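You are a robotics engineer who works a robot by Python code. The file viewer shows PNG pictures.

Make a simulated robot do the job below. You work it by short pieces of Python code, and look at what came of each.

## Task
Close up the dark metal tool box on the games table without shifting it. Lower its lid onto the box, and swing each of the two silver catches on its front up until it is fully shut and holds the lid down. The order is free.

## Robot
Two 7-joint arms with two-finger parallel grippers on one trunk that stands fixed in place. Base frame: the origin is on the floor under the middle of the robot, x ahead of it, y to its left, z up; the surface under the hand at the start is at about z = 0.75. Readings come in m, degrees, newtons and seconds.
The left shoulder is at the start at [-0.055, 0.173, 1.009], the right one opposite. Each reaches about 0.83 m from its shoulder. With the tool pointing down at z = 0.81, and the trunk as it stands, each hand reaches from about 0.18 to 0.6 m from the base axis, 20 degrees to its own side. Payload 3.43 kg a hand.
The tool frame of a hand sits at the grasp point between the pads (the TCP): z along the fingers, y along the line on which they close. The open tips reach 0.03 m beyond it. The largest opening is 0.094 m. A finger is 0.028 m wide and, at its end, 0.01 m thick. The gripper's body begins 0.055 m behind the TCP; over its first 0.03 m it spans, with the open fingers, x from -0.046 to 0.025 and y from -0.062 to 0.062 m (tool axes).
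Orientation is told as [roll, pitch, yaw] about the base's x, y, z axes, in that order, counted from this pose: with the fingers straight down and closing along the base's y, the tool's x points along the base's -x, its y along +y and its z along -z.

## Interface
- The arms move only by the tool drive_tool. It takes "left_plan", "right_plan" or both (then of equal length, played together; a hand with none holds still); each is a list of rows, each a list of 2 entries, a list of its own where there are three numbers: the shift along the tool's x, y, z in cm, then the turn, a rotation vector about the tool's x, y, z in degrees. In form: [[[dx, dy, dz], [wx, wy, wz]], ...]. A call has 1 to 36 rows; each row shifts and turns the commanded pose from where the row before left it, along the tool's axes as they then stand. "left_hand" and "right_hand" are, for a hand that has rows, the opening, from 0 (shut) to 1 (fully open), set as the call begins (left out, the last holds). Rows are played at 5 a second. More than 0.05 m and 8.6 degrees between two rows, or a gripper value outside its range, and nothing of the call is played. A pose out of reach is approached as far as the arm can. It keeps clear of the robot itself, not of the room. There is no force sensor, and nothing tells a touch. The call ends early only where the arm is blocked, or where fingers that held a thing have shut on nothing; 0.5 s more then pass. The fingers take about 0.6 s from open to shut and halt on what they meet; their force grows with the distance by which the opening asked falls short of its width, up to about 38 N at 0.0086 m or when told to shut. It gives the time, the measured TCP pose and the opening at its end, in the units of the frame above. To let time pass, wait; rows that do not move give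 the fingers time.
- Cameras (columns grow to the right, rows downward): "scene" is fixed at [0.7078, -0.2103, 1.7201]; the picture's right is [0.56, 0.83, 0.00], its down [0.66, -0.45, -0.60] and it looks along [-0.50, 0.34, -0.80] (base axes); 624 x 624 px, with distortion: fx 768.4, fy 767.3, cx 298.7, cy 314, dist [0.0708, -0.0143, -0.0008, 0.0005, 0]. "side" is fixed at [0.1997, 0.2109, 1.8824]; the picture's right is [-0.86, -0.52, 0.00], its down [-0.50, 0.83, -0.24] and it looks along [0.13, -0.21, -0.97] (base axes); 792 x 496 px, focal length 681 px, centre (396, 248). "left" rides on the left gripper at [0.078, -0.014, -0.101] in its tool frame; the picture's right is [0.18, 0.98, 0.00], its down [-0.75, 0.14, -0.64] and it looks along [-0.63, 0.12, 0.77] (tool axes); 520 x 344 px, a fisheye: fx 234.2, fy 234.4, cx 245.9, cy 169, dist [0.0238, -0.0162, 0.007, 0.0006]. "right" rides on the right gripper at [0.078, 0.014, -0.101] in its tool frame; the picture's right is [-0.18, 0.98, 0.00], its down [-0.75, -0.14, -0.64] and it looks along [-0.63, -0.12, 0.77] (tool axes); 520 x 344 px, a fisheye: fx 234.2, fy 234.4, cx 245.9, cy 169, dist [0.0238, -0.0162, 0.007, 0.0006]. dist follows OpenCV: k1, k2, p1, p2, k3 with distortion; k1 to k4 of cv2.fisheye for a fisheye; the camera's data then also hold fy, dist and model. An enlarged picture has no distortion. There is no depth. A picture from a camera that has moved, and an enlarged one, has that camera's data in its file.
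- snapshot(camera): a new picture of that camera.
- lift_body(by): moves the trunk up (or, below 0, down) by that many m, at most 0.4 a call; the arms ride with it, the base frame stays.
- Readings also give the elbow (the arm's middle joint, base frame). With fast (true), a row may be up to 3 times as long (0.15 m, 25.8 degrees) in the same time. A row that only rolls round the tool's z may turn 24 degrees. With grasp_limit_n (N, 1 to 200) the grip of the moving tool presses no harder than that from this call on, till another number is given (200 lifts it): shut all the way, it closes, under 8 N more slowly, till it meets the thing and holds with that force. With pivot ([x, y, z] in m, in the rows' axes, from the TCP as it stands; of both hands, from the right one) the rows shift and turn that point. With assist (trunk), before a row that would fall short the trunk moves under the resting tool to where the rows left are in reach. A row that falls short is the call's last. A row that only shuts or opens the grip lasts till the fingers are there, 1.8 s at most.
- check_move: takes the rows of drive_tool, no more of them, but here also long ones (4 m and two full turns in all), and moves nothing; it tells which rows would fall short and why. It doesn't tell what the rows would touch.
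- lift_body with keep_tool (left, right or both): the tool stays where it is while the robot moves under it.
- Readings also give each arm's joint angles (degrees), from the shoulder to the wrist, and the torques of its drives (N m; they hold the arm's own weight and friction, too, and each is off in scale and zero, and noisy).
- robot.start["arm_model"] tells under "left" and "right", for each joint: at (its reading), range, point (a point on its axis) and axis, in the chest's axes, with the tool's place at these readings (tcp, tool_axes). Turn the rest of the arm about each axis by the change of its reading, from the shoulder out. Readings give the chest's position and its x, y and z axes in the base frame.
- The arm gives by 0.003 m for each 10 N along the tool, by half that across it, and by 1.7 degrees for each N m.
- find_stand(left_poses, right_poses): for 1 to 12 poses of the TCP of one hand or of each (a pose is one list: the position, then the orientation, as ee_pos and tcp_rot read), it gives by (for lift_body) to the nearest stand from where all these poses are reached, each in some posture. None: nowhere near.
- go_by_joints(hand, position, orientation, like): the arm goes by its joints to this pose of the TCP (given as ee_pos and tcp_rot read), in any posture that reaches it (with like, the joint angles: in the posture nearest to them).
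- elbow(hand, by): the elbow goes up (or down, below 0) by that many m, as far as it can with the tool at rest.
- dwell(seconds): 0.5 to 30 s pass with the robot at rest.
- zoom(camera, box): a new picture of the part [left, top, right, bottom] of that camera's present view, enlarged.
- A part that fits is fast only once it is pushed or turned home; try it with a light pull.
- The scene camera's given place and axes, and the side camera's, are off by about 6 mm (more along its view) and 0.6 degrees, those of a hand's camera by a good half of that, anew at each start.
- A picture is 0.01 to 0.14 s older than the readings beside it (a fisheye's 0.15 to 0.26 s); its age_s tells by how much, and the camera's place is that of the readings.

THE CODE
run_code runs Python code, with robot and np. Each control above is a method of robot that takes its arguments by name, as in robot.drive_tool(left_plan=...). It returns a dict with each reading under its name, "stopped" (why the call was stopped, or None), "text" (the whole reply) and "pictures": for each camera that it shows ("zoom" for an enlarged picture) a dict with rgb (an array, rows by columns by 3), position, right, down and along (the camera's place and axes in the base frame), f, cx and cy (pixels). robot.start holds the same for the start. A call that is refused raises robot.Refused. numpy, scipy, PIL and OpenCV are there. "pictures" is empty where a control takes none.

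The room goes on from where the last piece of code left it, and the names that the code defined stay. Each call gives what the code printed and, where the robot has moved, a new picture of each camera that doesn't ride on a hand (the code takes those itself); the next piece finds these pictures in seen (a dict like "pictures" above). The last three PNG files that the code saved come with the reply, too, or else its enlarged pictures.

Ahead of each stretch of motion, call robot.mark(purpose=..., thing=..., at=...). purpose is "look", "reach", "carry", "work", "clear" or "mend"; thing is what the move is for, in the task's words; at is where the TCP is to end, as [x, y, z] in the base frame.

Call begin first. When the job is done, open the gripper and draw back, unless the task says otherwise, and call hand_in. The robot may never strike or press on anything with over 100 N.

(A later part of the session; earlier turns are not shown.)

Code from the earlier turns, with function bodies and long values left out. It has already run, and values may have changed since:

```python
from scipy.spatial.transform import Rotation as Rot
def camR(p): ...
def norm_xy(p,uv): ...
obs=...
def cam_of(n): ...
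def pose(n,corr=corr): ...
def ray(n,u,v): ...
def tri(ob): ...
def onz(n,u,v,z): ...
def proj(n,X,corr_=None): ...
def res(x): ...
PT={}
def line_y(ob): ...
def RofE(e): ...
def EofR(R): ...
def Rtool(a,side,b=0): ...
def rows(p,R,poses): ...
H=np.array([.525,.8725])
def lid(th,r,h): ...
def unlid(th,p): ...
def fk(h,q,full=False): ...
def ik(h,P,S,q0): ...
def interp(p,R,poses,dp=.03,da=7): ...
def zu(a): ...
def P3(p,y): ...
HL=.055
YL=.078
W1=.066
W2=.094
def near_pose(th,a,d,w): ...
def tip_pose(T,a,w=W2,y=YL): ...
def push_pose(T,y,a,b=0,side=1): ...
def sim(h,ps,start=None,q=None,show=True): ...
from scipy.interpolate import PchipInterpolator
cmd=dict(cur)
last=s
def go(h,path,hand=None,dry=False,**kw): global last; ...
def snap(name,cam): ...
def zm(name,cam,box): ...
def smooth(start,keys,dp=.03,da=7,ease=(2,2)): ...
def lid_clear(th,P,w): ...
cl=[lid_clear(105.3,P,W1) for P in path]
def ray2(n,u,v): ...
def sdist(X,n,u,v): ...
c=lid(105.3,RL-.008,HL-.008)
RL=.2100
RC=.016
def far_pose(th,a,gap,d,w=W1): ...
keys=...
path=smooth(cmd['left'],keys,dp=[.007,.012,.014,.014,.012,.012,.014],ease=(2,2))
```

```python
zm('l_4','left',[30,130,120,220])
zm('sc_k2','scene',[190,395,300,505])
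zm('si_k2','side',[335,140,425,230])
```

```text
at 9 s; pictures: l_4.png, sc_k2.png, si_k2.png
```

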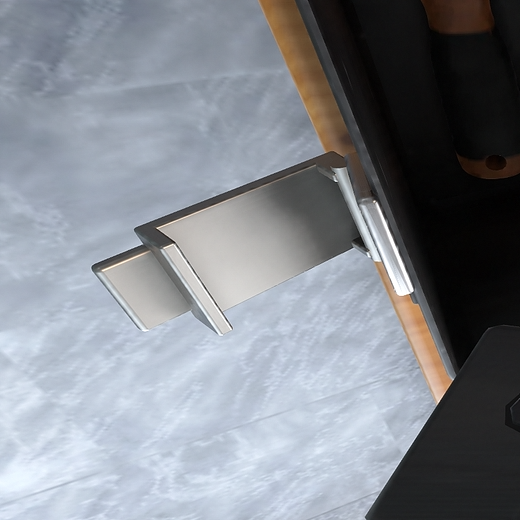

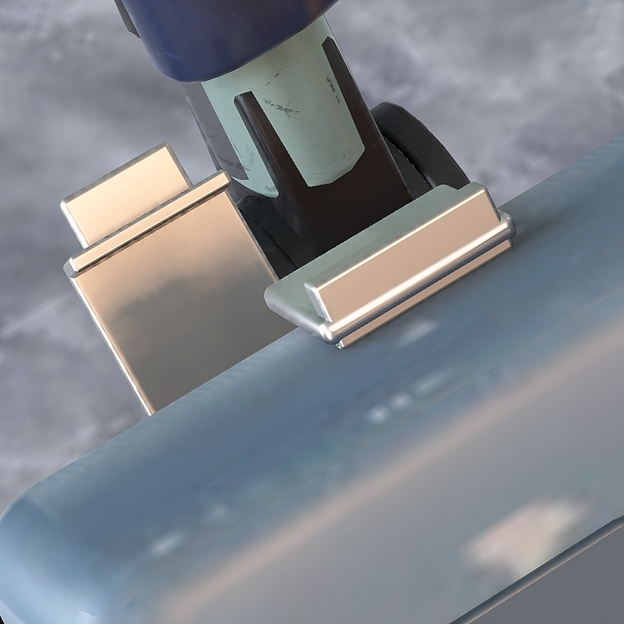

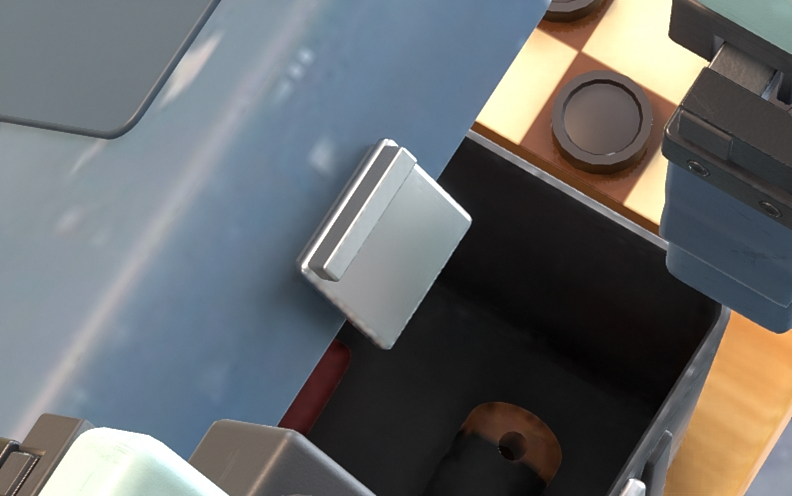

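```python
zm('l_5','left',[140,90,260,210])
zm('sc_f2','scene',[310,315,460,445])
```

```text
at 9 s; pictures: l_5.png, sc_f2.png
```

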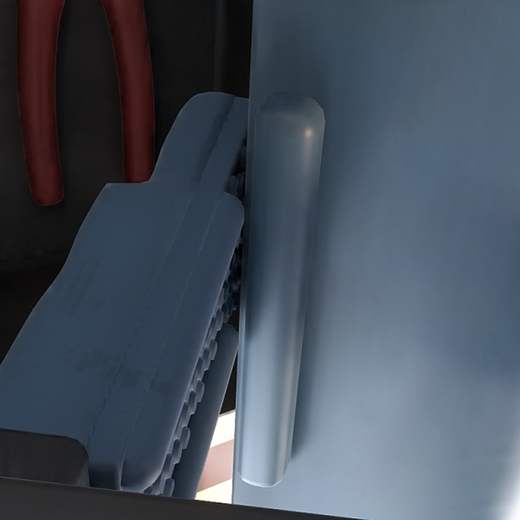

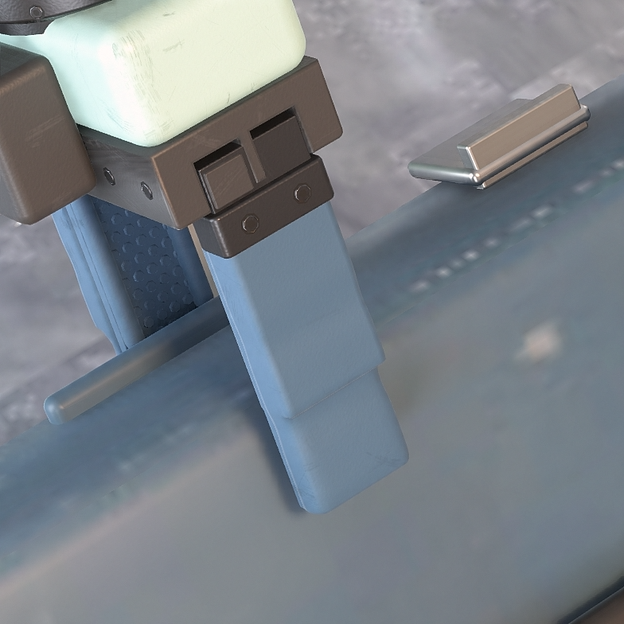

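```python
k2=tri([('sc_k2',265,294),('si_k2',471,219)]); k3=tri([('sc_k2',501,218),('si_k2',323,268)]); k4=tri([('sc_k2',331,322),('si_k2',401,147)])
print(k2,k3,k4)
for a,b in[(PT['kr_free-'],k2[0]),(PT['kr_ridge+'],k3[0]),(PT['kr_ridge-'],k4[0])]:
    for X in(a,b):
        d=X[[0,2]]-H; print(round(np.linalg.norm(d),4),round(np.degrees(np.arctan2(d[1],-d[0])),2),end=' | ')
    print()
rim=line_y([('si_k2',548,12),('si_k2',281,420),('l_5',253,5),('l_5',233,495)]); d=rim[0]-H; print('rim',rim,np.linalg.norm(d),np.degrees(np.arctan2(d[1],-d[0])))
lp=tri([('sc_f2',55,408),('l_5',262,478)]); print('lip',lp,unlid(45,lp[0][[0,2]]))
for k,uv in[('cr_tab+',(93,267)),('cr_tab-',(143,331)),('cr_hook+',(168,247)),('cr_hook-',(226,332)),('cr_base+',(369,203)),('cr_base-',(404,291))]:
    print(k,proj('l_4',PT[k]),uv,*tri(obs[k]+[('l_4',)+uv]))
print(proj('sc_k2',PT['cr_tab-']),proj('sc_cr',PT['cr_tab-']))
def ony(n,u,v,y):
    o,d=ray(n,u,v); return o+d*(y-o[1])/d[1]
print('pin',ony('l_4',338,161,-.022),'hook corner',ony('l_4',134,229,-.022),'plate root',ony('l_4',330,152,-.022))
print('pin',tri([('l_4',338,161),('si_c2',176,338),('r_c2',338,368)]))
```

```text
(array([ 0.3666, -0.0615,  1.0164]), array([0., 0.])) (array([ 0.3868, -0.0249,  1.038 ]), array([0.0015, 0.0015])) (array([ 0.387 , -0.0605,  1.0378]), array([0.0015, 0.0015]))
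0.2154 102.27 | 0.214 42.25 | 
0.2239 110.73 | 0.2156 50.14 | 
0.224 110.81 | 0.2153 50.15 | 
rim (array([0.3782, 1.0189]), array([-0.0002,  0.0002, -0.    ,  0.    ])) 0.2072772986710992 44.91691850973185
lip (array([0.379 , 0.0363, 1.0285]), array([0.0011, 0.0011])) (np.float64(0.21356549727955879), np.float64(0.00705338083554355))
cr_tab+ [106.526  265.5222] (93, 267) [ 0.2481 -0.0286  0.8652] [0.0007 0.0007 0.0006 0.0019]
cr_tab- [153.4917 327.6036] (143, 331) [ 0.2481 -0.0555  0.8659] [0.0009 0.0006 0.0004 0.0017]
cr_hook+ [176.3535 240.0692] (168, 247) [ 0.2653 -0.0225  0.8702] [0.0008 0.0009 0.001  0.0016]
cr_hook- [236.6035 329.6574] (226, 332) [ 0.2654 -0.0616  0.8698] [0.0006 0.0008 0.0006 0.0019]
cr_base+ [378.1197 199.2235] (369, 203) [ 0.3141 -0.02    0.8736] [0.0009 0.0005 0.0007 0.0019]
cr_base- [415.849  293.3158] (404, 291) [ 0.3138 -0.0641  0.8717] [0.0001 0.0011 0.0013 0.0024]
[ 60.6212 202.0761] [173.7011 173.7762]
pin [ 0.3072 -0.022   0.8436] hook corner [ 0.257  -0.022   0.8597] plate root [ 0.3058 -0.022   0.8372]
pin (array([ 0.3088, -0.0206,  0.8474]), array([0.0016, 0.0012, 0.0007]))
at 9 s; pictures: none, as the robot has not moved
```

```python
RL=.208
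keys=[near_pose(33,47,.020,W2),near_pose(22,45,.016,W2),near_pose(13,45,.012,W2),tip_pose((.324,.890),45),tip_pose((.3165,.881),45),tip_pose((.3115,.875),45),tip_pose((.307,.869),45)]
path=smooth(cmd['left'],keys,dp=[.012,.014,.013,.009,.006,.004,.004],ease=(2,1))
for p,R in path:
    T=p+R@[0,0,.03]; up=R[:,1]*np.sign(R[2,1]); print((T-up*.047)[[0,2]],(T-up*.057)[[0,2]],(T+up*.047)[[0,2]])
robot.mark(purpose='work',thing='lid of the tool box',at=[float(v) for v in path[-1][0]])
r=go('left',path,hand=1)
snap('l_6','left')
```

```text
[0.3777 0.9913] [0.3699 0.985 ] [0.4508 1.0503]
[0.3738 0.9854] [0.3662 0.9789] [0.4453 1.0464]
[0.3677 0.9762] [0.3603 0.9695] [0.4372 1.0395]
[0.3609 0.9664] [0.3536 0.9595] [0.4291 1.0311]
[0.3537 0.9558] [0.3465 0.9488] [0.4209 1.0216]
[0.3467 0.9448] [0.3396 0.9377] [0.4133 1.0112]
[0.3405 0.9335] [0.3335 0.9264] [0.407 1.   ]
[0.3353 0.9221] [0.3283 0.9151] [0.4018 0.9886]
[0.3311 0.9115] [0.324  0.9045] [0.3976 0.978 ]
[0.3281 0.9021] [0.321  0.8951] [0.3946 0.9686]
[0.3257 0.894 ] [0.3187 0.887 ] [0.3922 0.9605]
[0.3225 0.8877] [0.3155 0.8806] [0.389  0.9542]
[0.3186 0.8833] [0.3116 0.8762] [0.3851 0.9498]
[0.3154 0.8797] [0.3083 0.8726] [0.3818 0.9461]
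[0.3128 0.8766] [0.3057 0.8695] [0.3793 0.9431]
[0.3104 0.8736] [0.3034 0.8665] [0.3769 0.9401]
[0.3081 0.8706] [0.301  0.8635] [0.3746 0.937 ]
[0.307 0.869] [0.2999 0.8619] [0.3735 0.9355]
18 rows; max 1.32 1.86
stopped None t 13.5 pos [0.3185 0.0763 0.924 ] err [-0.0005 -0.0017  0.0006] rot err [ 0.1 -0.   0. ] w 0.0942
[-35.3, 11.1, -6.5, 145.0, -119.3, 39.5, 40.7] [-1.59, -7.9, 1.05, -3.34, -0.62, 0.71, -0.02] [-0.0849, 0.0001, 1.0129]
at 14 s; pictures: scene, side, l_6.png
```

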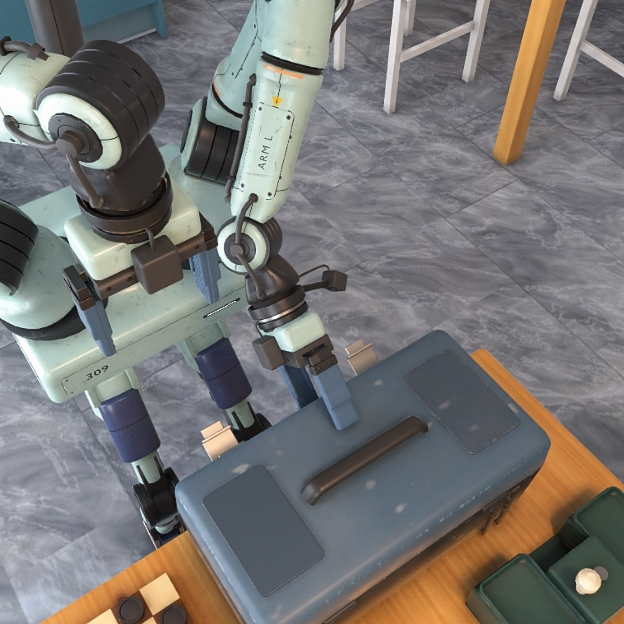

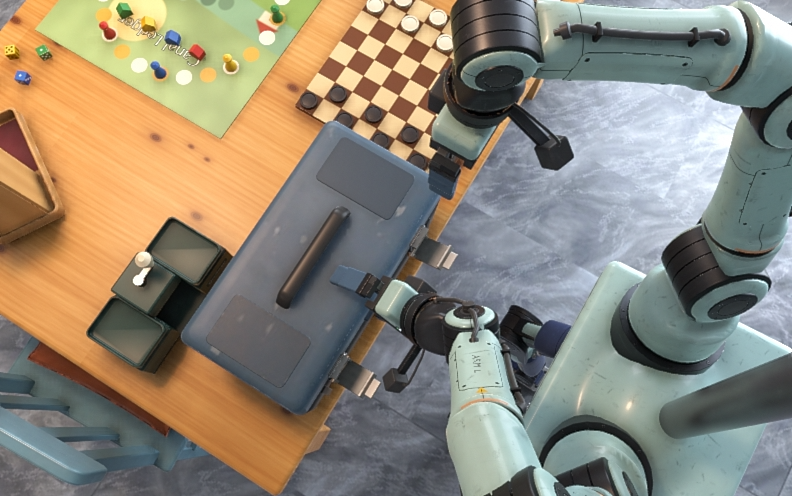

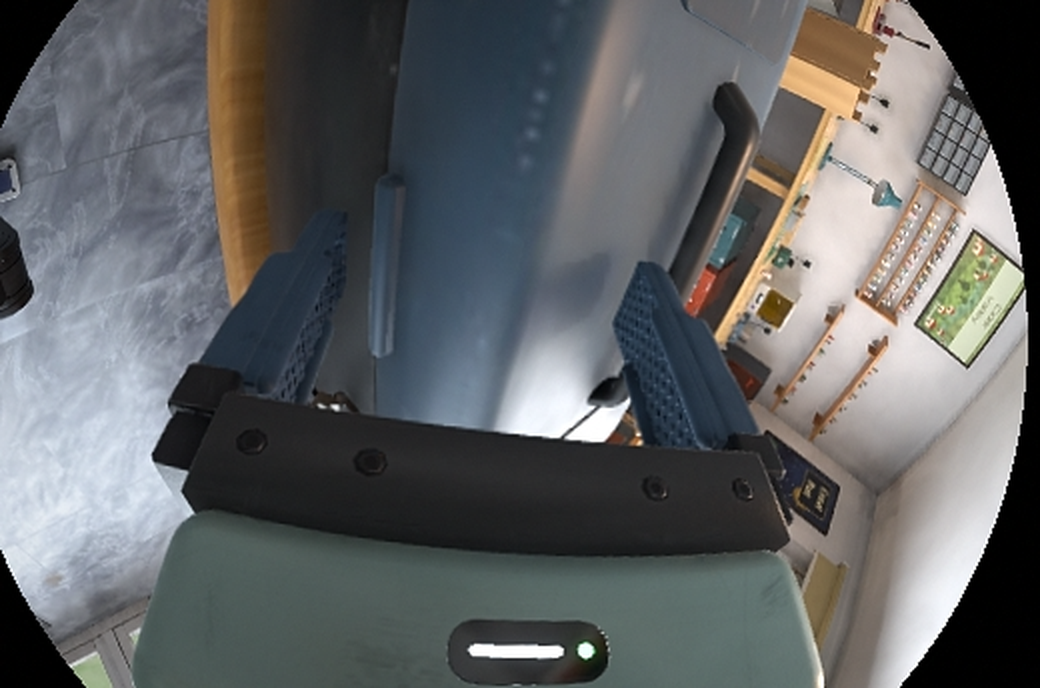

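```python
zm('l_7','left',[130,80,260,210])
zm('r_8','right',[225,15,325,81])
zm('si_cl2','side',[310,330,400,420])
```

```text
at 14 s; pictures: l_7.png, r_8.png, si_cl2.png
```

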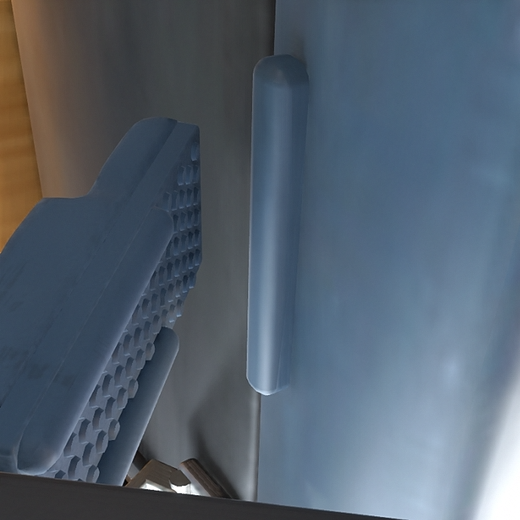

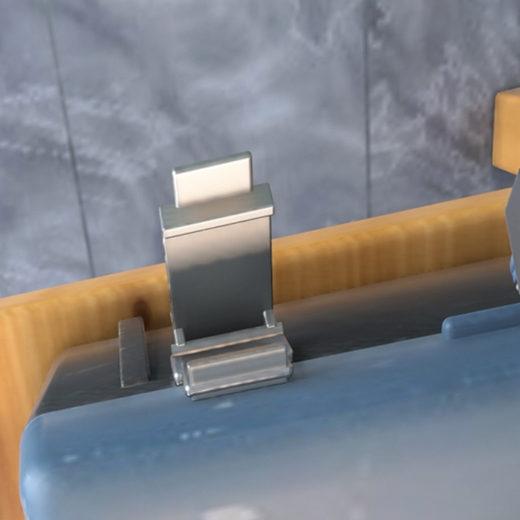

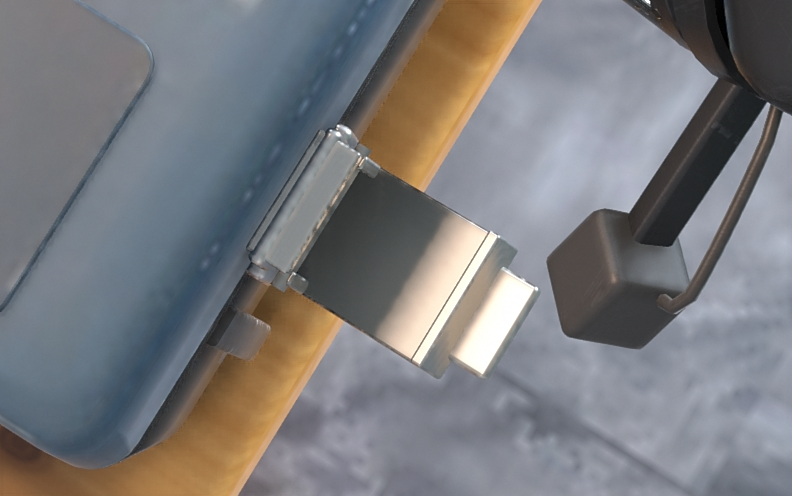

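```python
zm('sc_9','scene',[150,470,300,620])
zm('si_cr2','side',[385,205,475,295])
zm('r_9','right',[340,10,440,76])
```

```text
at 14 s; pictures: sc_9.png, si_cr2.png, r_9.png
```

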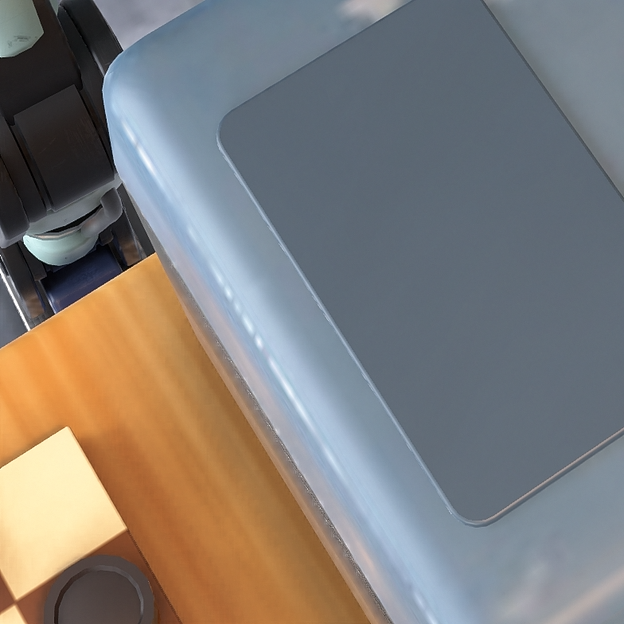

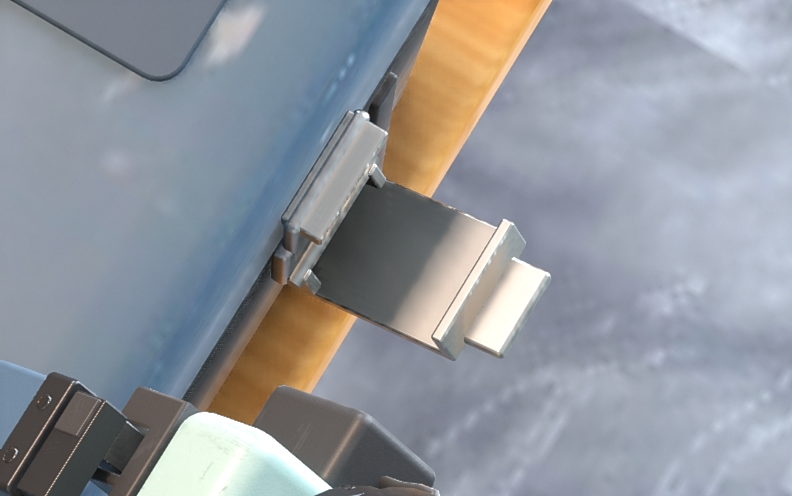

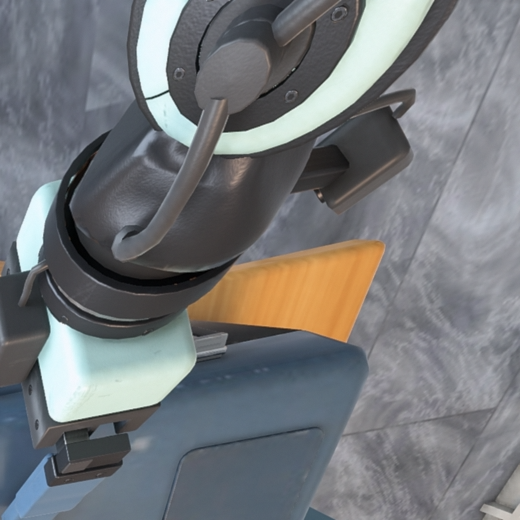

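```python
print('seam',line_y([('l_7',274,5),('l_7',257,495),('r_8',400,343),('r_8',100,402),('si_cl2',380,55)]))
print('lip',tri([('l_7',267,382),('r_8',449,326)]))
print('ridge',tri([('si_cr2',386,131),('r_8',187,367)]),tri([('si_cr2',317,241),('r_8',284,346)]))
def tool_pose(r,h): return np.array(r[h+'_ee_pos']),RofE(r[h+'_tcp_rot'])
p,R=tool_pose(last,'left')
for uv in[(198,127),(142,120),(110,155),(92,195),(42,200),(2,250)]:
    X=ony('l_7',*uv,p[1]+.014); print(uv,R.T@(X-p))
k1=[tip_pose((.297,.872),48),tip_pose((.275,.886),57),tip_pose((.250,.893),64,y=.083)]
pa=smooth(cmd['left'],k1,dp=.012,da=5,ease=(1,1))
k2=[push_pose((.250,.875),.105,76),push_pose((.236,.852),.14,81),push_pose((.238,.842),.182,81)]
pb=smooth(pa[-1],k2,dp=[.018,.018,.014],da=5,ease=(1,2))
print(robot.check_move(left_plan=rows(*cmd['left'],pa+pb))['text'])
sim('left',pa+pb,cmd['left'],last['left_joint angles'])
```

```text
seam (array([0.3167, 0.8738]), array([-0.    , -0.0001,  0.0004, -0.0001, -0.0002]))
lip (array([0.3127, 0.0364, 0.8812]), array([0.0001, 0.0001]))
ridge (array([ 0.3053, -0.0602,  0.8939]), array([0., 0.])) (array([ 0.3058, -0.0246,  0.8905]), array([0., 0.]))
(198, 127) [ 0.0139 -0.0472  0.0268]
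(142, 120) [ 0.0139 -0.0558  0.0259]
(110, 155) [ 0.0139 -0.0567  0.0131]
(92, 195) [ 0.0139 -0.0553  0.0013]
(42, 200) [ 0.0139 -0.0608 -0.002 ]
(2, 250) [ 0.0139 -0.0608 -0.0145]
every row is in reach
    [0.3143 0.078  0.9248] [ -36.   10.   -7.  145. -115.   38.   37.] 0.0 [0.0627 0.2339 1.3049] [0.1741 0.078  1.0744]
    [0.307  0.078  0.9293] [ -36.    8.   -6.  143. -104.   35.   26.] 0.0 [0.0529 0.2405 1.3072] [0.178  0.078  1.0886]
    [0.3013 0.078  0.9349] [-36.   6.  -6. 141. -91.  34.  13.] 0.0 [0.0452 0.2462 1.3085] [0.1841 0.078  1.1031]
    [0.2931 0.0786 0.9384] [-36.   5.  -5. 140. -79.  34.   2.] 0.0 [0.0392 0.2507 1.3093] [0.1882 0.0786 1.1144]
    [0.2838 0.0814 0.9402] [-36.   3.  -5. 139. -70.  35.  -6.] 0.0 [0.0334 0.2553 1.3099] [0.1893 0.0814 1.1221]
    [0.2791 0.083  0.9406] [-36.   3.  -5. 139. -67.  35.  -9.] 0.0 [0.0308 0.2573 1.3101] [0.1892 0.083  1.1248]
    [0.272  0.0838 0.9357] [-36.   3.  -5. 139. -65.  35. -11.] 0.0 [0.031  0.2573 1.31  ] [0.1875 0.0837 1.1224]
    [0.2584 0.0873 0.9258] [-35.   3.  -5. 141. -61.  35. -14.] 0.0 [0.0312 0.2579 1.3098] [0.1846 0.0873 1.1171]
    [0.246  0.0935 0.9157] [-34.   3.  -6. 142. -58.  34. -17.] 0.0 [0.0315 0.259  1.3094] [0.1829 0.0934 1.1107]
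    [0.2356 0.102  0.905 ] [-33.   3.  -6. 143. -55.  33. -21.] 0.0 [0.0328 0.2602 1.3087] [0.1829 0.102  1.1031]
    [0.2282 0.1134 0.8944] [-31.   3.  -8. 144. -52.  32. -26.] 0.0 [0.0351 0.2615 1.3077] [0.1854 0.1133 1.0949]
    [0.2233 0.1272 0.8858] [-29.   3.  -9. 144. -50.  32. -31.] 0.0 [0.0359 0.2641 1.3066] [0.1881 0.1272 1.0877]
    [0.2214 0.1418 0.8794] [-27.   3. -11. 145. -50.  30. -34.] 0.0 [0.035  0.2676 1.3058] [0.1894 0.1418 1.0819]
    [0.2215 0.1557 0.8748] [-25.   2. -13. 145. -51.  29. -36.] 0.0 [0.033  0.2713 1.3052] [0.1895 0.1557 1.0773]
    [0.222  0.1688 0.8715] [-23.   2. -14. 145. -51.  28. -39.] 0.0 [0.0308 0.2746 1.3047] [0.19   0.1687 1.0739]
    [0.2228 0.1776 0.8702] [-22.   1. -15. 145. -51.  27. -41.] 0.0 [0.0289 0.2769 1.3045] [0.1908 0.1775 1.0727]
    [0.2234 0.182  0.8701] [-22.   1. -16. 145. -51.  27. -43.] 0.0 [0.0277 0.2781 1.3044] [0.1914 0.182  1.0725]
travel 221.68211035744886
at 14 s; pictures: scene, side
```

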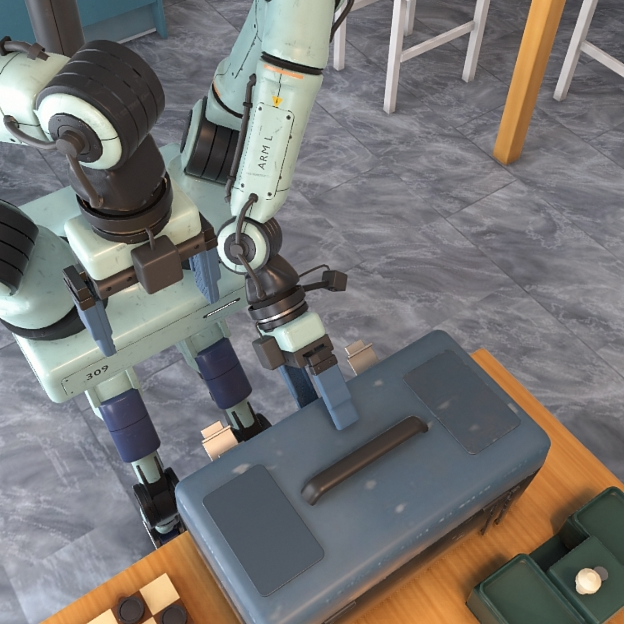

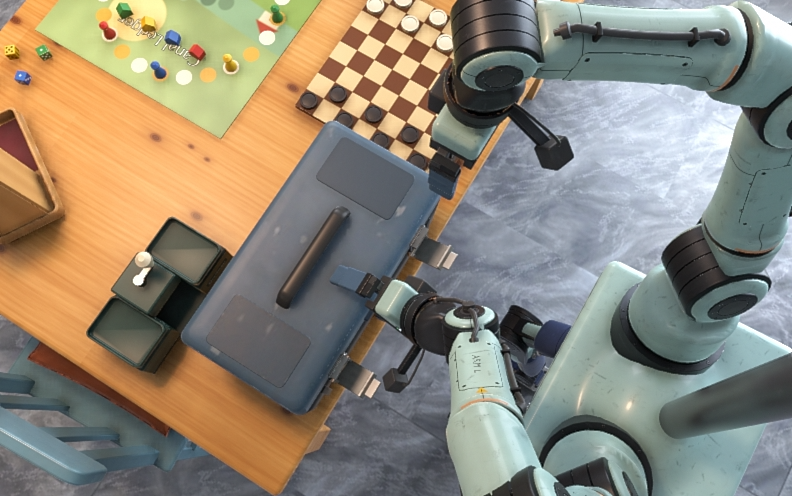

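```python
k1=[tip_pose((.297,.874),48),tip_pose((.272,.889),57),tip_pose((.234,.896),66,y=.088)]
pa=smooth(cmd['left'],k1,dp=.015,da=5,ease=(1,0))
k2=[push_pose((.244,.873),.112,77),push_pose((.236,.852),.143,81),push_pose((.238,.841),.182,81)]
pb=smooth(pa[-1],k2,dp=[.018,.018,.014],da=5,ease=(1,2))
robot.mark(purpose='clear',thing='lid of the tool box',at=[float(v) for v in pa[-1][0]])
r=go('left',pa)
if r and not r['stopped']:
    robot.mark(purpose='reach',thing='left silver catch',at=[float(v) for v in pb[-1][0]])
    r=go('left',pb,hand=0)
snap('l_10','left'); zm('l_11','left',[210,70,370,200])
```

```text
6 rows; max 1.25 4.18
stopped None t 15.3 pos [0.2641 0.087  0.942 ] err [-0.0006 -0.001  -0.0005] rot err [0.1 0.1 0.2] w 0.0942
[-36.8, 0.8, -5.3, 140.2, -62.7, 36.1, -12.6] [-1.12, -5.88, 1.15, -4.62, -0.29, -0.24, -0.09] [-0.0849, 0.0001, 1.0129]
10 rows; max 1.78 3.26
stopped None t 17.8 pos [0.2243 0.1812 0.8703] err [ 0.0009 -0.0008  0.0012] rot err [ 0.1 -0.1  0.1] w 0.0001
[-22.5, 1.4, -16.4, 145.1, -51.1, 26.9, -41.8] [-0.99, -7.14, 0.94, -3.42, -0.06, -0.06, -0.07] [-0.0849, 0.0001, 1.0129]
at 18 s; pictures: scene, side, l_10.png, l_11.png
```

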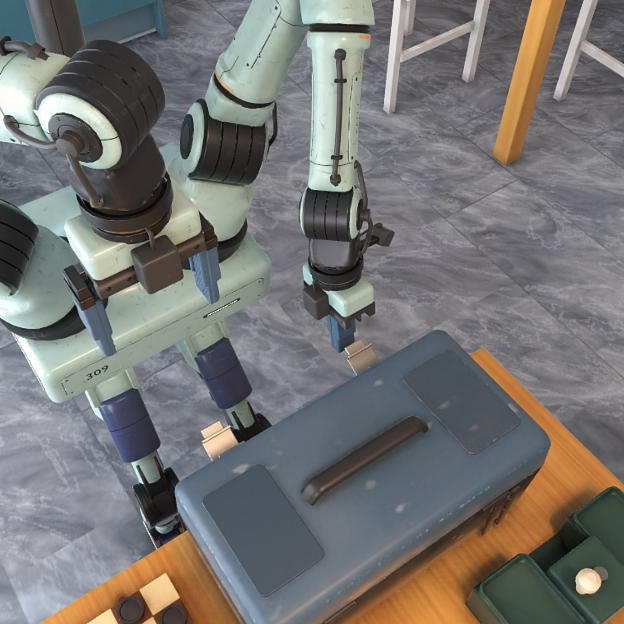

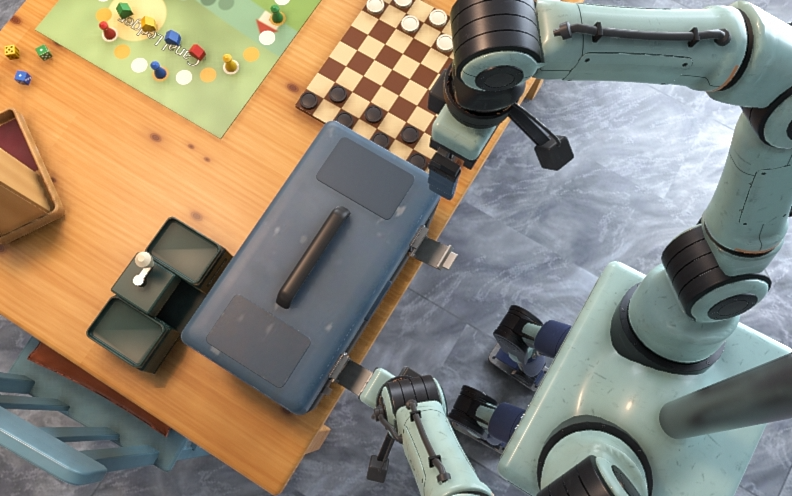

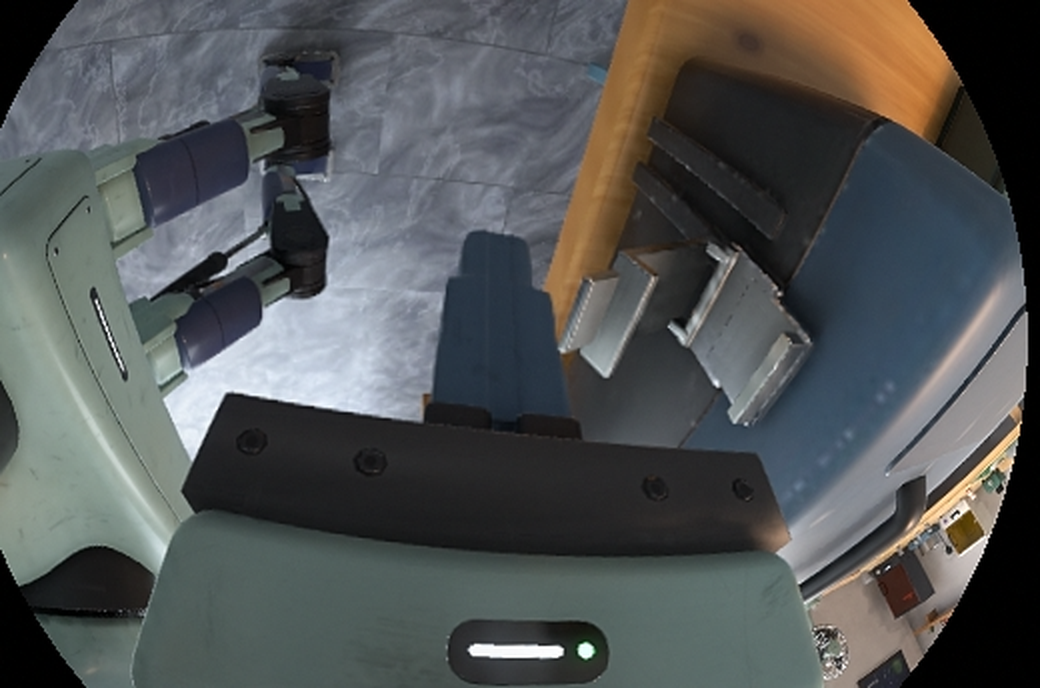

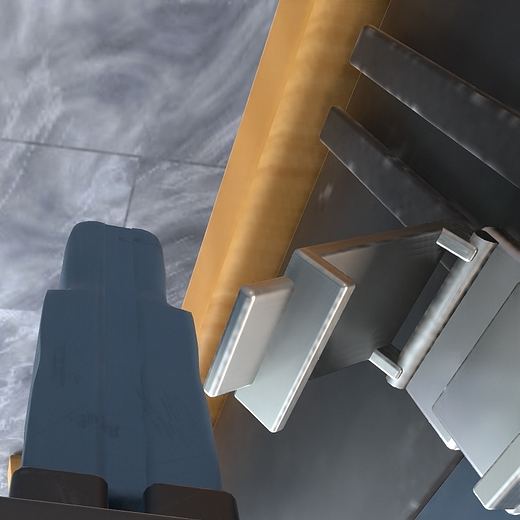

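```python
zm('l_12','left',[270,100,420,230])
for nm,uv,y in[('tab+ low',(240,290),.1955),('tab+ top',(253,293),.1955),('tab- top',(212,396),.1685),('hook corner',(297,249),.202),('hook tip',(351,287),.202),('hook tip-',(275,431),.162),('pin+',(485,236),.2035),('pin-',(397,381),.1605),('plate root',(440,224),.202),('finger',(158,238),.195),('finger',(166,300),.195),('finger step',(192,313),.195)]:
    print(nm,ony('l_11',*uv,y))
for nm,uv,y in[('ridge top+',(794,341),.2),('ridge low+',(782,333),.2),('ridge top-',(737,423),.164)]:
    print(nm,ony('l_10',uv[0]/2,uv[1]/2,y))
p,R=tool_pose(last,'left'); print(p+R@[0,.01,.03],p+R@[0,.01,0])
```

```text
tab+ low [0.2499 0.1955 0.8643]
tab+ top [0.2524 0.1955 0.865 ]
tab- top [0.2519 0.1685 0.8656]
hook corner [0.2623 0.202  0.8577]
hook tip [0.2684 0.202  0.8707]
hook tip- [0.2682 0.162  0.8696]
pin+ [0.3149 0.2035 0.8458]
pin- [0.313  0.1605 0.8481]
plate root [0.3079 0.202  0.8386]
finger [0.2374 0.195  0.8455]
finger [0.2337 0.195  0.8689]
finger step [0.2379 0.195  0.8726]
ridge top+ [0.31   0.2    0.8927]
ridge low+ [0.3072 0.2    0.8893]
ridge top- [0.3096 0.164  0.8935]
[0.2389 0.1813 0.8423] [0.2342 0.1812 0.8719]
at 18 s; pictures: l_12.png
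```

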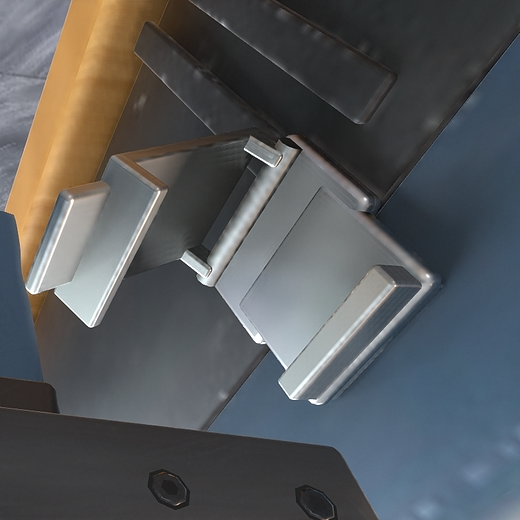

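```python
ARC=[((.249,.844),80.5),((.253,.852),80),((.2592,.8686),78),((.270,.8828),76),((.2845,.891),74),((.294,.8922),73),((.3050,.893),73)]
path=smooth(cmd['left'],[push_pose(T,.182,a) for T,a in ARC],dp=[.007,.006,.008,.009,.008,.005,.003],ease=(1,1))
robot.mark(purpose='work',thing='left silver catch',at=[float(v) for v in path[-1][0]])
r=go('left',path)
snap('l_13','left'); zm('l_14','left',[215,35,345,175]); zm('si_cr3','side',[385,205,475,295])
```

```text
16 rows; max 0.83 1.01
stopped None t 21.5 pos [0.2847 0.1808 0.9195] err [-0.002  -0.0012  0.0007] rot err [-0.   0.1  0.1] w 0.0001
[-23.4, -0.8, -14.2, 135.7, -47.6, 30.9, -46.6] [-1.4, -6.94, 1.54, -6.13, -0.64, -1.25, -0.04] [-0.0854, 0.0001, 1.0129]
at 22 s; pictures: scene, side, l_13.png, l_14.png, si_cr3.png
```

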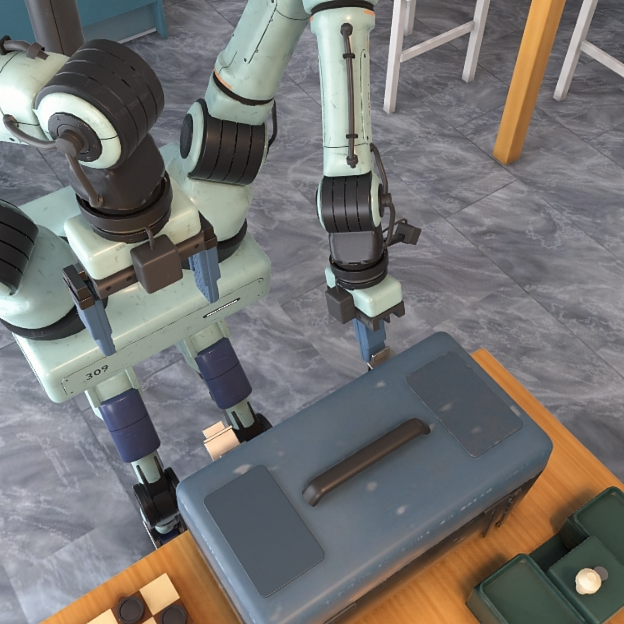

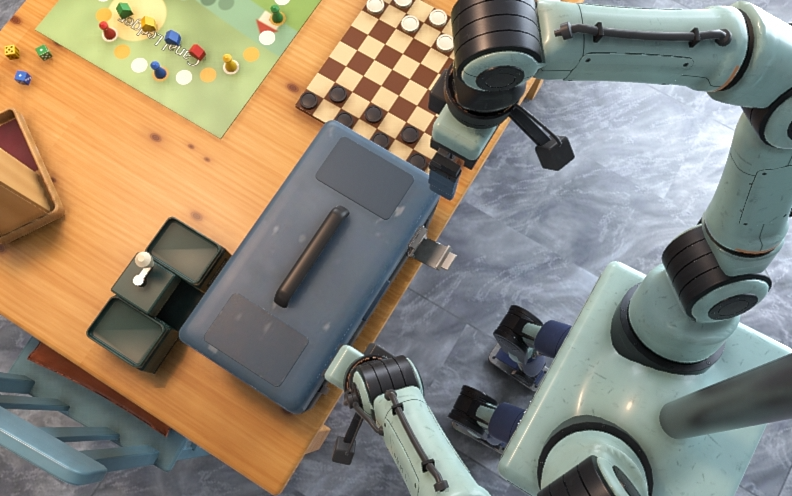

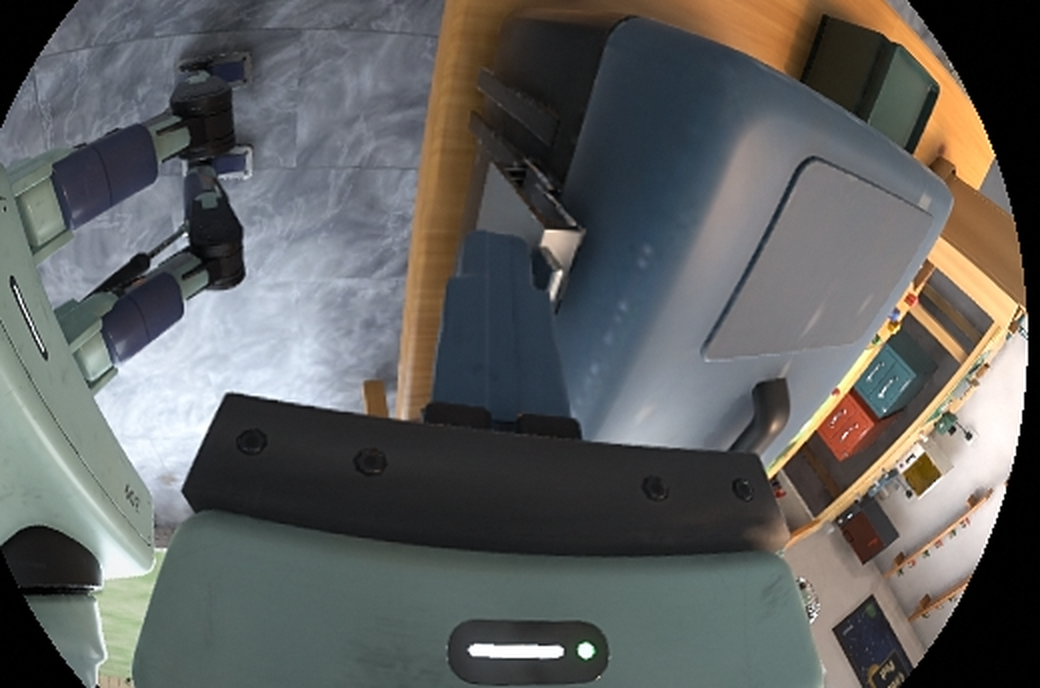

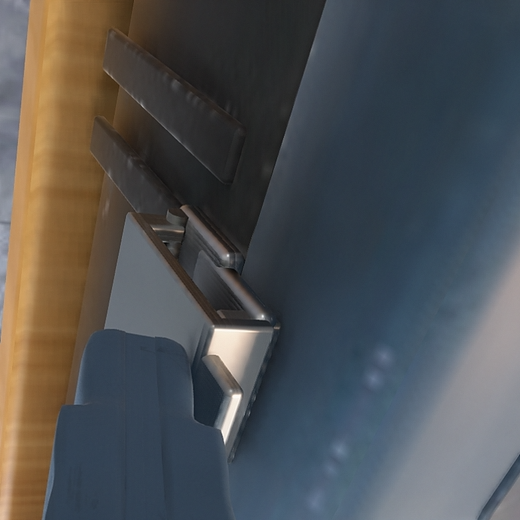

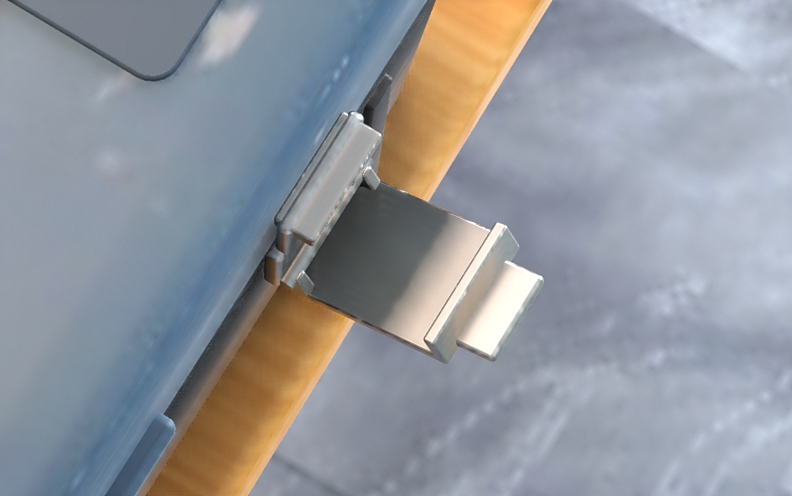

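```python
zm('l_15','left',[240,70,305,145])
for nm,uv,y in[('hook corner',(214,325),.202),('hook tip',(277,329),.202),('pin+',(177,215),.2035),('plate root',(129,212),.202),('finger',(188,352),.195),('finger',(193,418),.195),('tab',(229,393),.1955)]:
    print(nm,ony('l_14',*uv,y))
for a,b,z in[((549,274),(542,279),.865),((500,355),(492,360),.865),((386,131),(380,135),.894),((391,73),(386,75),.857)]:
    print(onz('si_cr2',*a,z),onz('si_cr3',*b,z)-onz('si_cr2',*a,z))
zm('si_cl3','side',[310,330,400,420]); zm('sc_cl3','scene',[320,305,430,415])
```

```text
hook corner [0.3031 0.202  0.9016]
hook tip [0.316  0.202  0.9023]
pin+ [0.3137 0.2035 0.8505]
plate root [0.303 0.202 0.847]
finger [0.3005 0.195  0.8993]
finger [0.2933 0.195  0.921 ]
tab [0.3028 0.1955 0.9142]
[ 0.2487 -0.056   0.865 ] [0.0009 0.0022 0.    ]
[ 0.2487 -0.029   0.865 ] [0.0012 0.0024 0.    ]
[ 0.3053 -0.0601  0.894 ] [0.0008 0.0018 0.    ]
[ 0.3167 -0.0857  0.857 ] [0.0009 0.0012 0.    ]
at 22 s; pictures: l_15.png, si_cl3.png, sc_cl3.png
```

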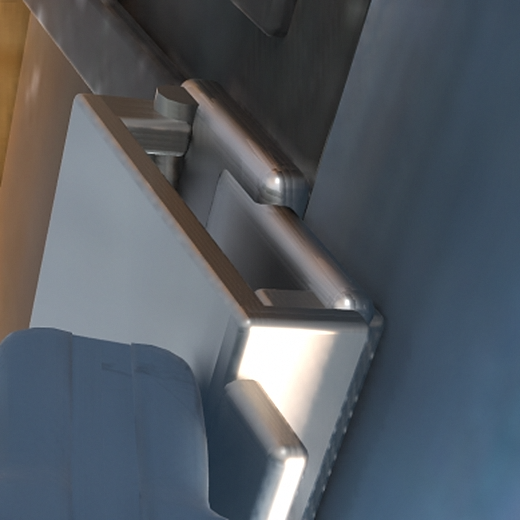

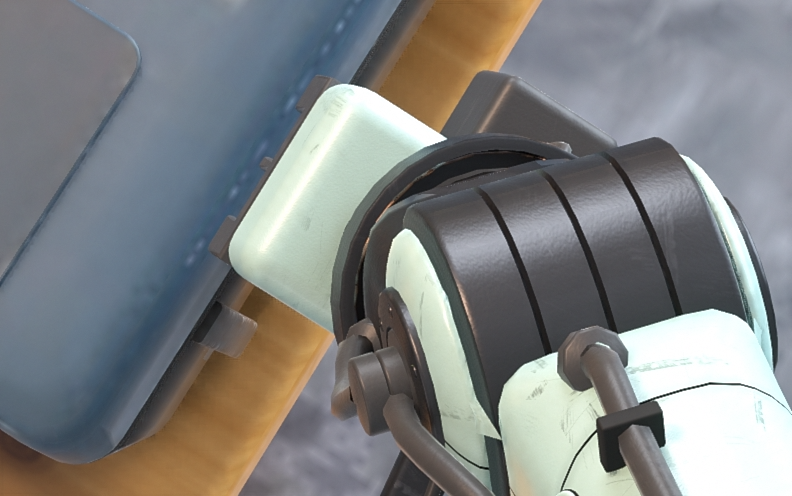

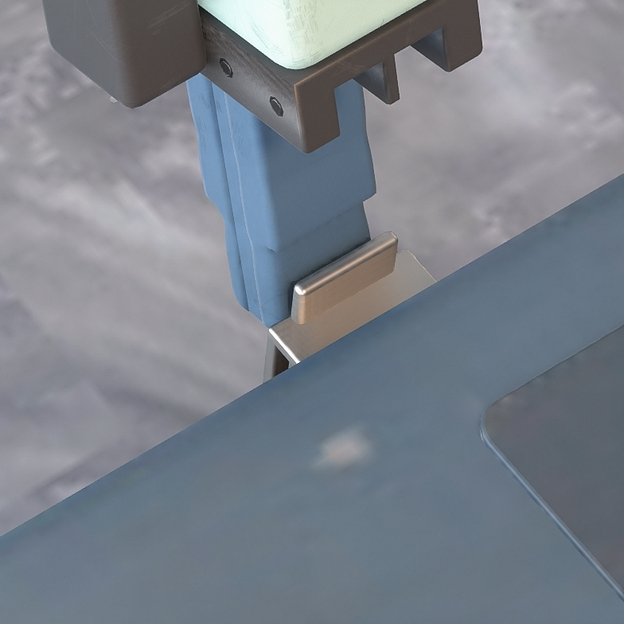

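```python
def edge_ang(n,a,b,y):
    A=ony(n,*a,y);B=ony(n,*b,y); d=B-A; return np.round(np.degrees(np.arctan2(d[0],d[2])),1),A,B
print('plate outer',edge_ang('l_15',(80,97),(245,319),.2035))
print('plate inner',edge_ang('l_15',(101,97),(264,305),.2035))
print('base',edge_ang('l_15',(192,86),(277,184),.206))
print('keeper',edge_ang('l_15',(262,206),(345,302),.2035))
print('rib',edge_ang('l_14',(104,68),(224,182),.2235),edge_ang('l_14',(111,28),(240,127),.235))
print('left creep',onz('si_cl3',141,55,.929)-onz('si_cl2',154,62,.929))
print('tab',onz('sc_cl3',300,289,.911),'hook corner',onz('sc_cl3',270,328,.898))
Rl=Rtool(80,1)
pl_=smooth(cmd['left'],[(np.array([.266,.183,.935]),Rtool(74,1)),(np.array([.262,.205,.99]),Rtool(77,1)),(np.array([.275,.27,1.10]),Rtool(82,1))],dp=[.008,.016,.018],ease=(2,3))
pr_=smooth(cmd['right'],[push_pose((.236,.93),-.042,76,0,-1),push_pose((.2365,.872),-.040,74,0,-1),push_pose((.242,.842),-.040,74,0,-1)],dp=[.03,.022,.012],da=7.5,ease=(2,2))
print(len(pl_),len(pr_))
n=max(len(pl_),len(pr_)); pl_+= [pl_[-1]]*(n-len(pl_)); pr_+=[pr_[-1]]*(n-len(pr_))
print(robot.check_move(left_plan=rows(*cmd['left'],pl_),right_plan=rows(*cmd['right'],pr_))['text'])
sim('right',pr_[::2]+[pr_[-1]])
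```

```text
plate outer (np.float64(-0.1), array([0.3012, 0.2035, 0.8525]), array([0.301 , 0.2035, 0.9043]))
plate inner (np.float64(0.2), array([0.3039, 0.2035, 0.8519]), array([0.3041, 0.2035, 0.9015]))
base (np.float64(-0.9), array([0.3143, 0.206 , 0.8529]), array([0.3139, 0.206 , 0.8797]))
keeper (np.float64(0.2), array([0.313 , 0.2035, 0.8795]), array([0.3131, 0.2035, 0.9003]))
rib (np.float64(-0.5), array([0.3044, 0.2235, 0.806 ]), array([0.3037, 0.2235, 0.8897])) (np.float64(-0.2), array([0.2986, 0.235 , 0.8258]), array([0.2983, 0.235 , 0.9008]))
left creep [0.0038 0.0002 0.    ]
tab [0.3036 0.1706 0.911 ] hook corner [0.3018 0.1645 0.898 ]
17 21
every row is in reach
    [ 0.2844 -0.0836  1.1911] [-41.   6.  -2.  79. -21. 100.  33.] 0.0 [ 0.042  -0.2387  1.3112] [ 0.2835 -0.0828  1.3961]
    [ 0.2752 -0.0783  1.1739] [-41.   4.  -0.  86. -22.  96.  23.] 0.0 [ 0.033  -0.2455  1.3124] [ 0.2695 -0.0739  1.3788]
    [ 0.2642 -0.0719  1.1512] [-42.   2.   1.  94. -24.  91.  12.] 0.0 [ 0.0228 -0.2532  1.3133] [ 0.2519 -0.0647  1.3557]
    [ 0.2533 -0.0654  1.1253] [-42.   0.   1. 102. -25.  84.   1.] 0.0 [ 0.0138 -0.2603  1.3135] [ 0.2337 -0.0572  1.3292]
    [ 0.2423 -0.0589  1.0947] [-43.  -1.   2. 110. -27.  77. -10.] 0.0 [ 0.0066 -0.2661  1.3134] [ 0.2151 -0.0514  1.2977]
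    [ 0.2312 -0.052   1.0551] [-43.  -2.   2. 119. -30.  68. -20.] 0.0 [ 0.0029 -0.2692  1.3131] [ 0.1961 -0.0471  1.2569]
    [ 0.2221 -0.0455  1.003 ] [-43.  -1.   1. 129. -35.  56. -25.] 0.0 [ 0.0085 -0.2648  1.3134] [ 0.1787 -0.0441  1.2033]
    [ 0.219  -0.0419  0.9542] [-42.   3.  -0. 136. -43.  45. -20.] 0.0 [ 0.0258 -0.2507  1.3132] [ 0.1691 -0.0418  1.153 ]
    [ 0.2187 -0.0402  0.9104] [-42.   9.  -2. 141. -55.  37.  -7.] 0.0 [ 0.0499 -0.2297  1.3104] [ 0.1629 -0.0401  1.1076]
    [ 0.2205 -0.04    0.8795] [-42.  14.  -5. 143. -65.  32.   2.] 0.0 [ 0.0714 -0.2102  1.3051] [ 0.164  -0.04    1.0765]
    [ 0.2241 -0.04    0.8681] [-42.  16.  -6. 143. -69.  30.   5.] 0.0 [ 0.0808 -0.2019  1.3019] [ 0.1676 -0.04    1.0651]
    [ 0.2241 -0.04    0.8681] [-42.  16.  -6. 143. -69.  30.   5.] 0.0 [ 0.0808 -0.2019  1.3019] [ 0.1676 -0.04    1.0651]
travel 316.69336269294297
at 22 s; pictures: scene, side
```

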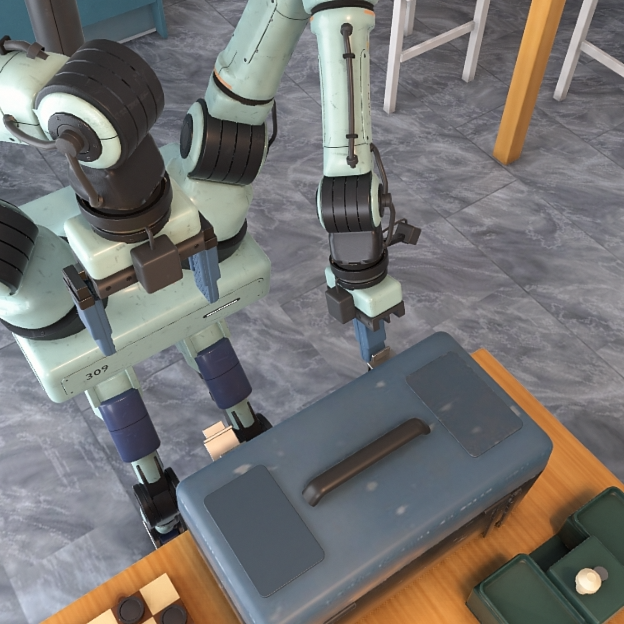

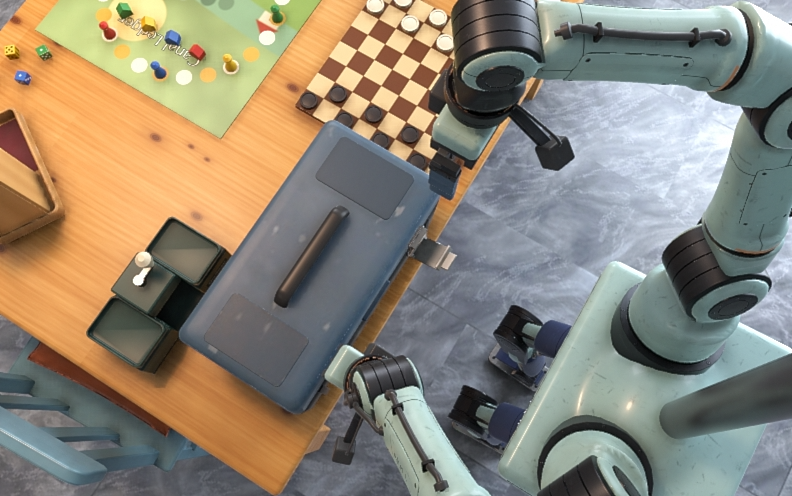

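```python
def go2(pl,pr,**kw):
    global last
    r=robot.drive_tool(left_plan=rows(*cmd['left'],pl),right_plan=rows(*cmd['right'],pr),**kw); last=r
    for h,path in(('left',pl),('right',pr)):
        m=tool_pose(r,h); cmd[h]=path[-1] if not r['stopped'] else m
        print(h,'stopped',r['stopped'],'pos',m[0],'err',m[0]-path[-1][0],'w',r[h+'_gripper_width'],r[h+'_joint angles'],r[h+'_joint torques'])
    return r
robot.mark(purpose='reach',thing='right silver catch',at=[float(v) for v in pr_[-1][0]])
r=go2(pl_,pr_,right_hand=0.)
snap('r_16','right'); zm('r_17','right',[120,70,280,220]); zm('si_cl4','side',[310,330,400,420])
```

```text
left stopped None pos [0.2759 0.2698 1.1006] err [ 0.0009 -0.0002  0.0006] w 0.0001 [-31.1, -14.6, -20.0, 105.7, -27.7, 76.4, -77.8] [-0.74, -3.64, 2.35, -5.17, -0.07, -0.23, -0.05]
right stopped None pos [ 0.2237 -0.0392  0.8663] err [-0.0004  0.0008 -0.0018] w 0.0 [-39.5, 16.3, -3.6, 142.8, -69.6, 30.4, 6.2] [-3.46, -6.37, 1.24, -3.61, -0.24, -0.02, 0.19]
at 26 s; pictures: scene, side, r_16.png, r_17.png, si_cl4.png
```

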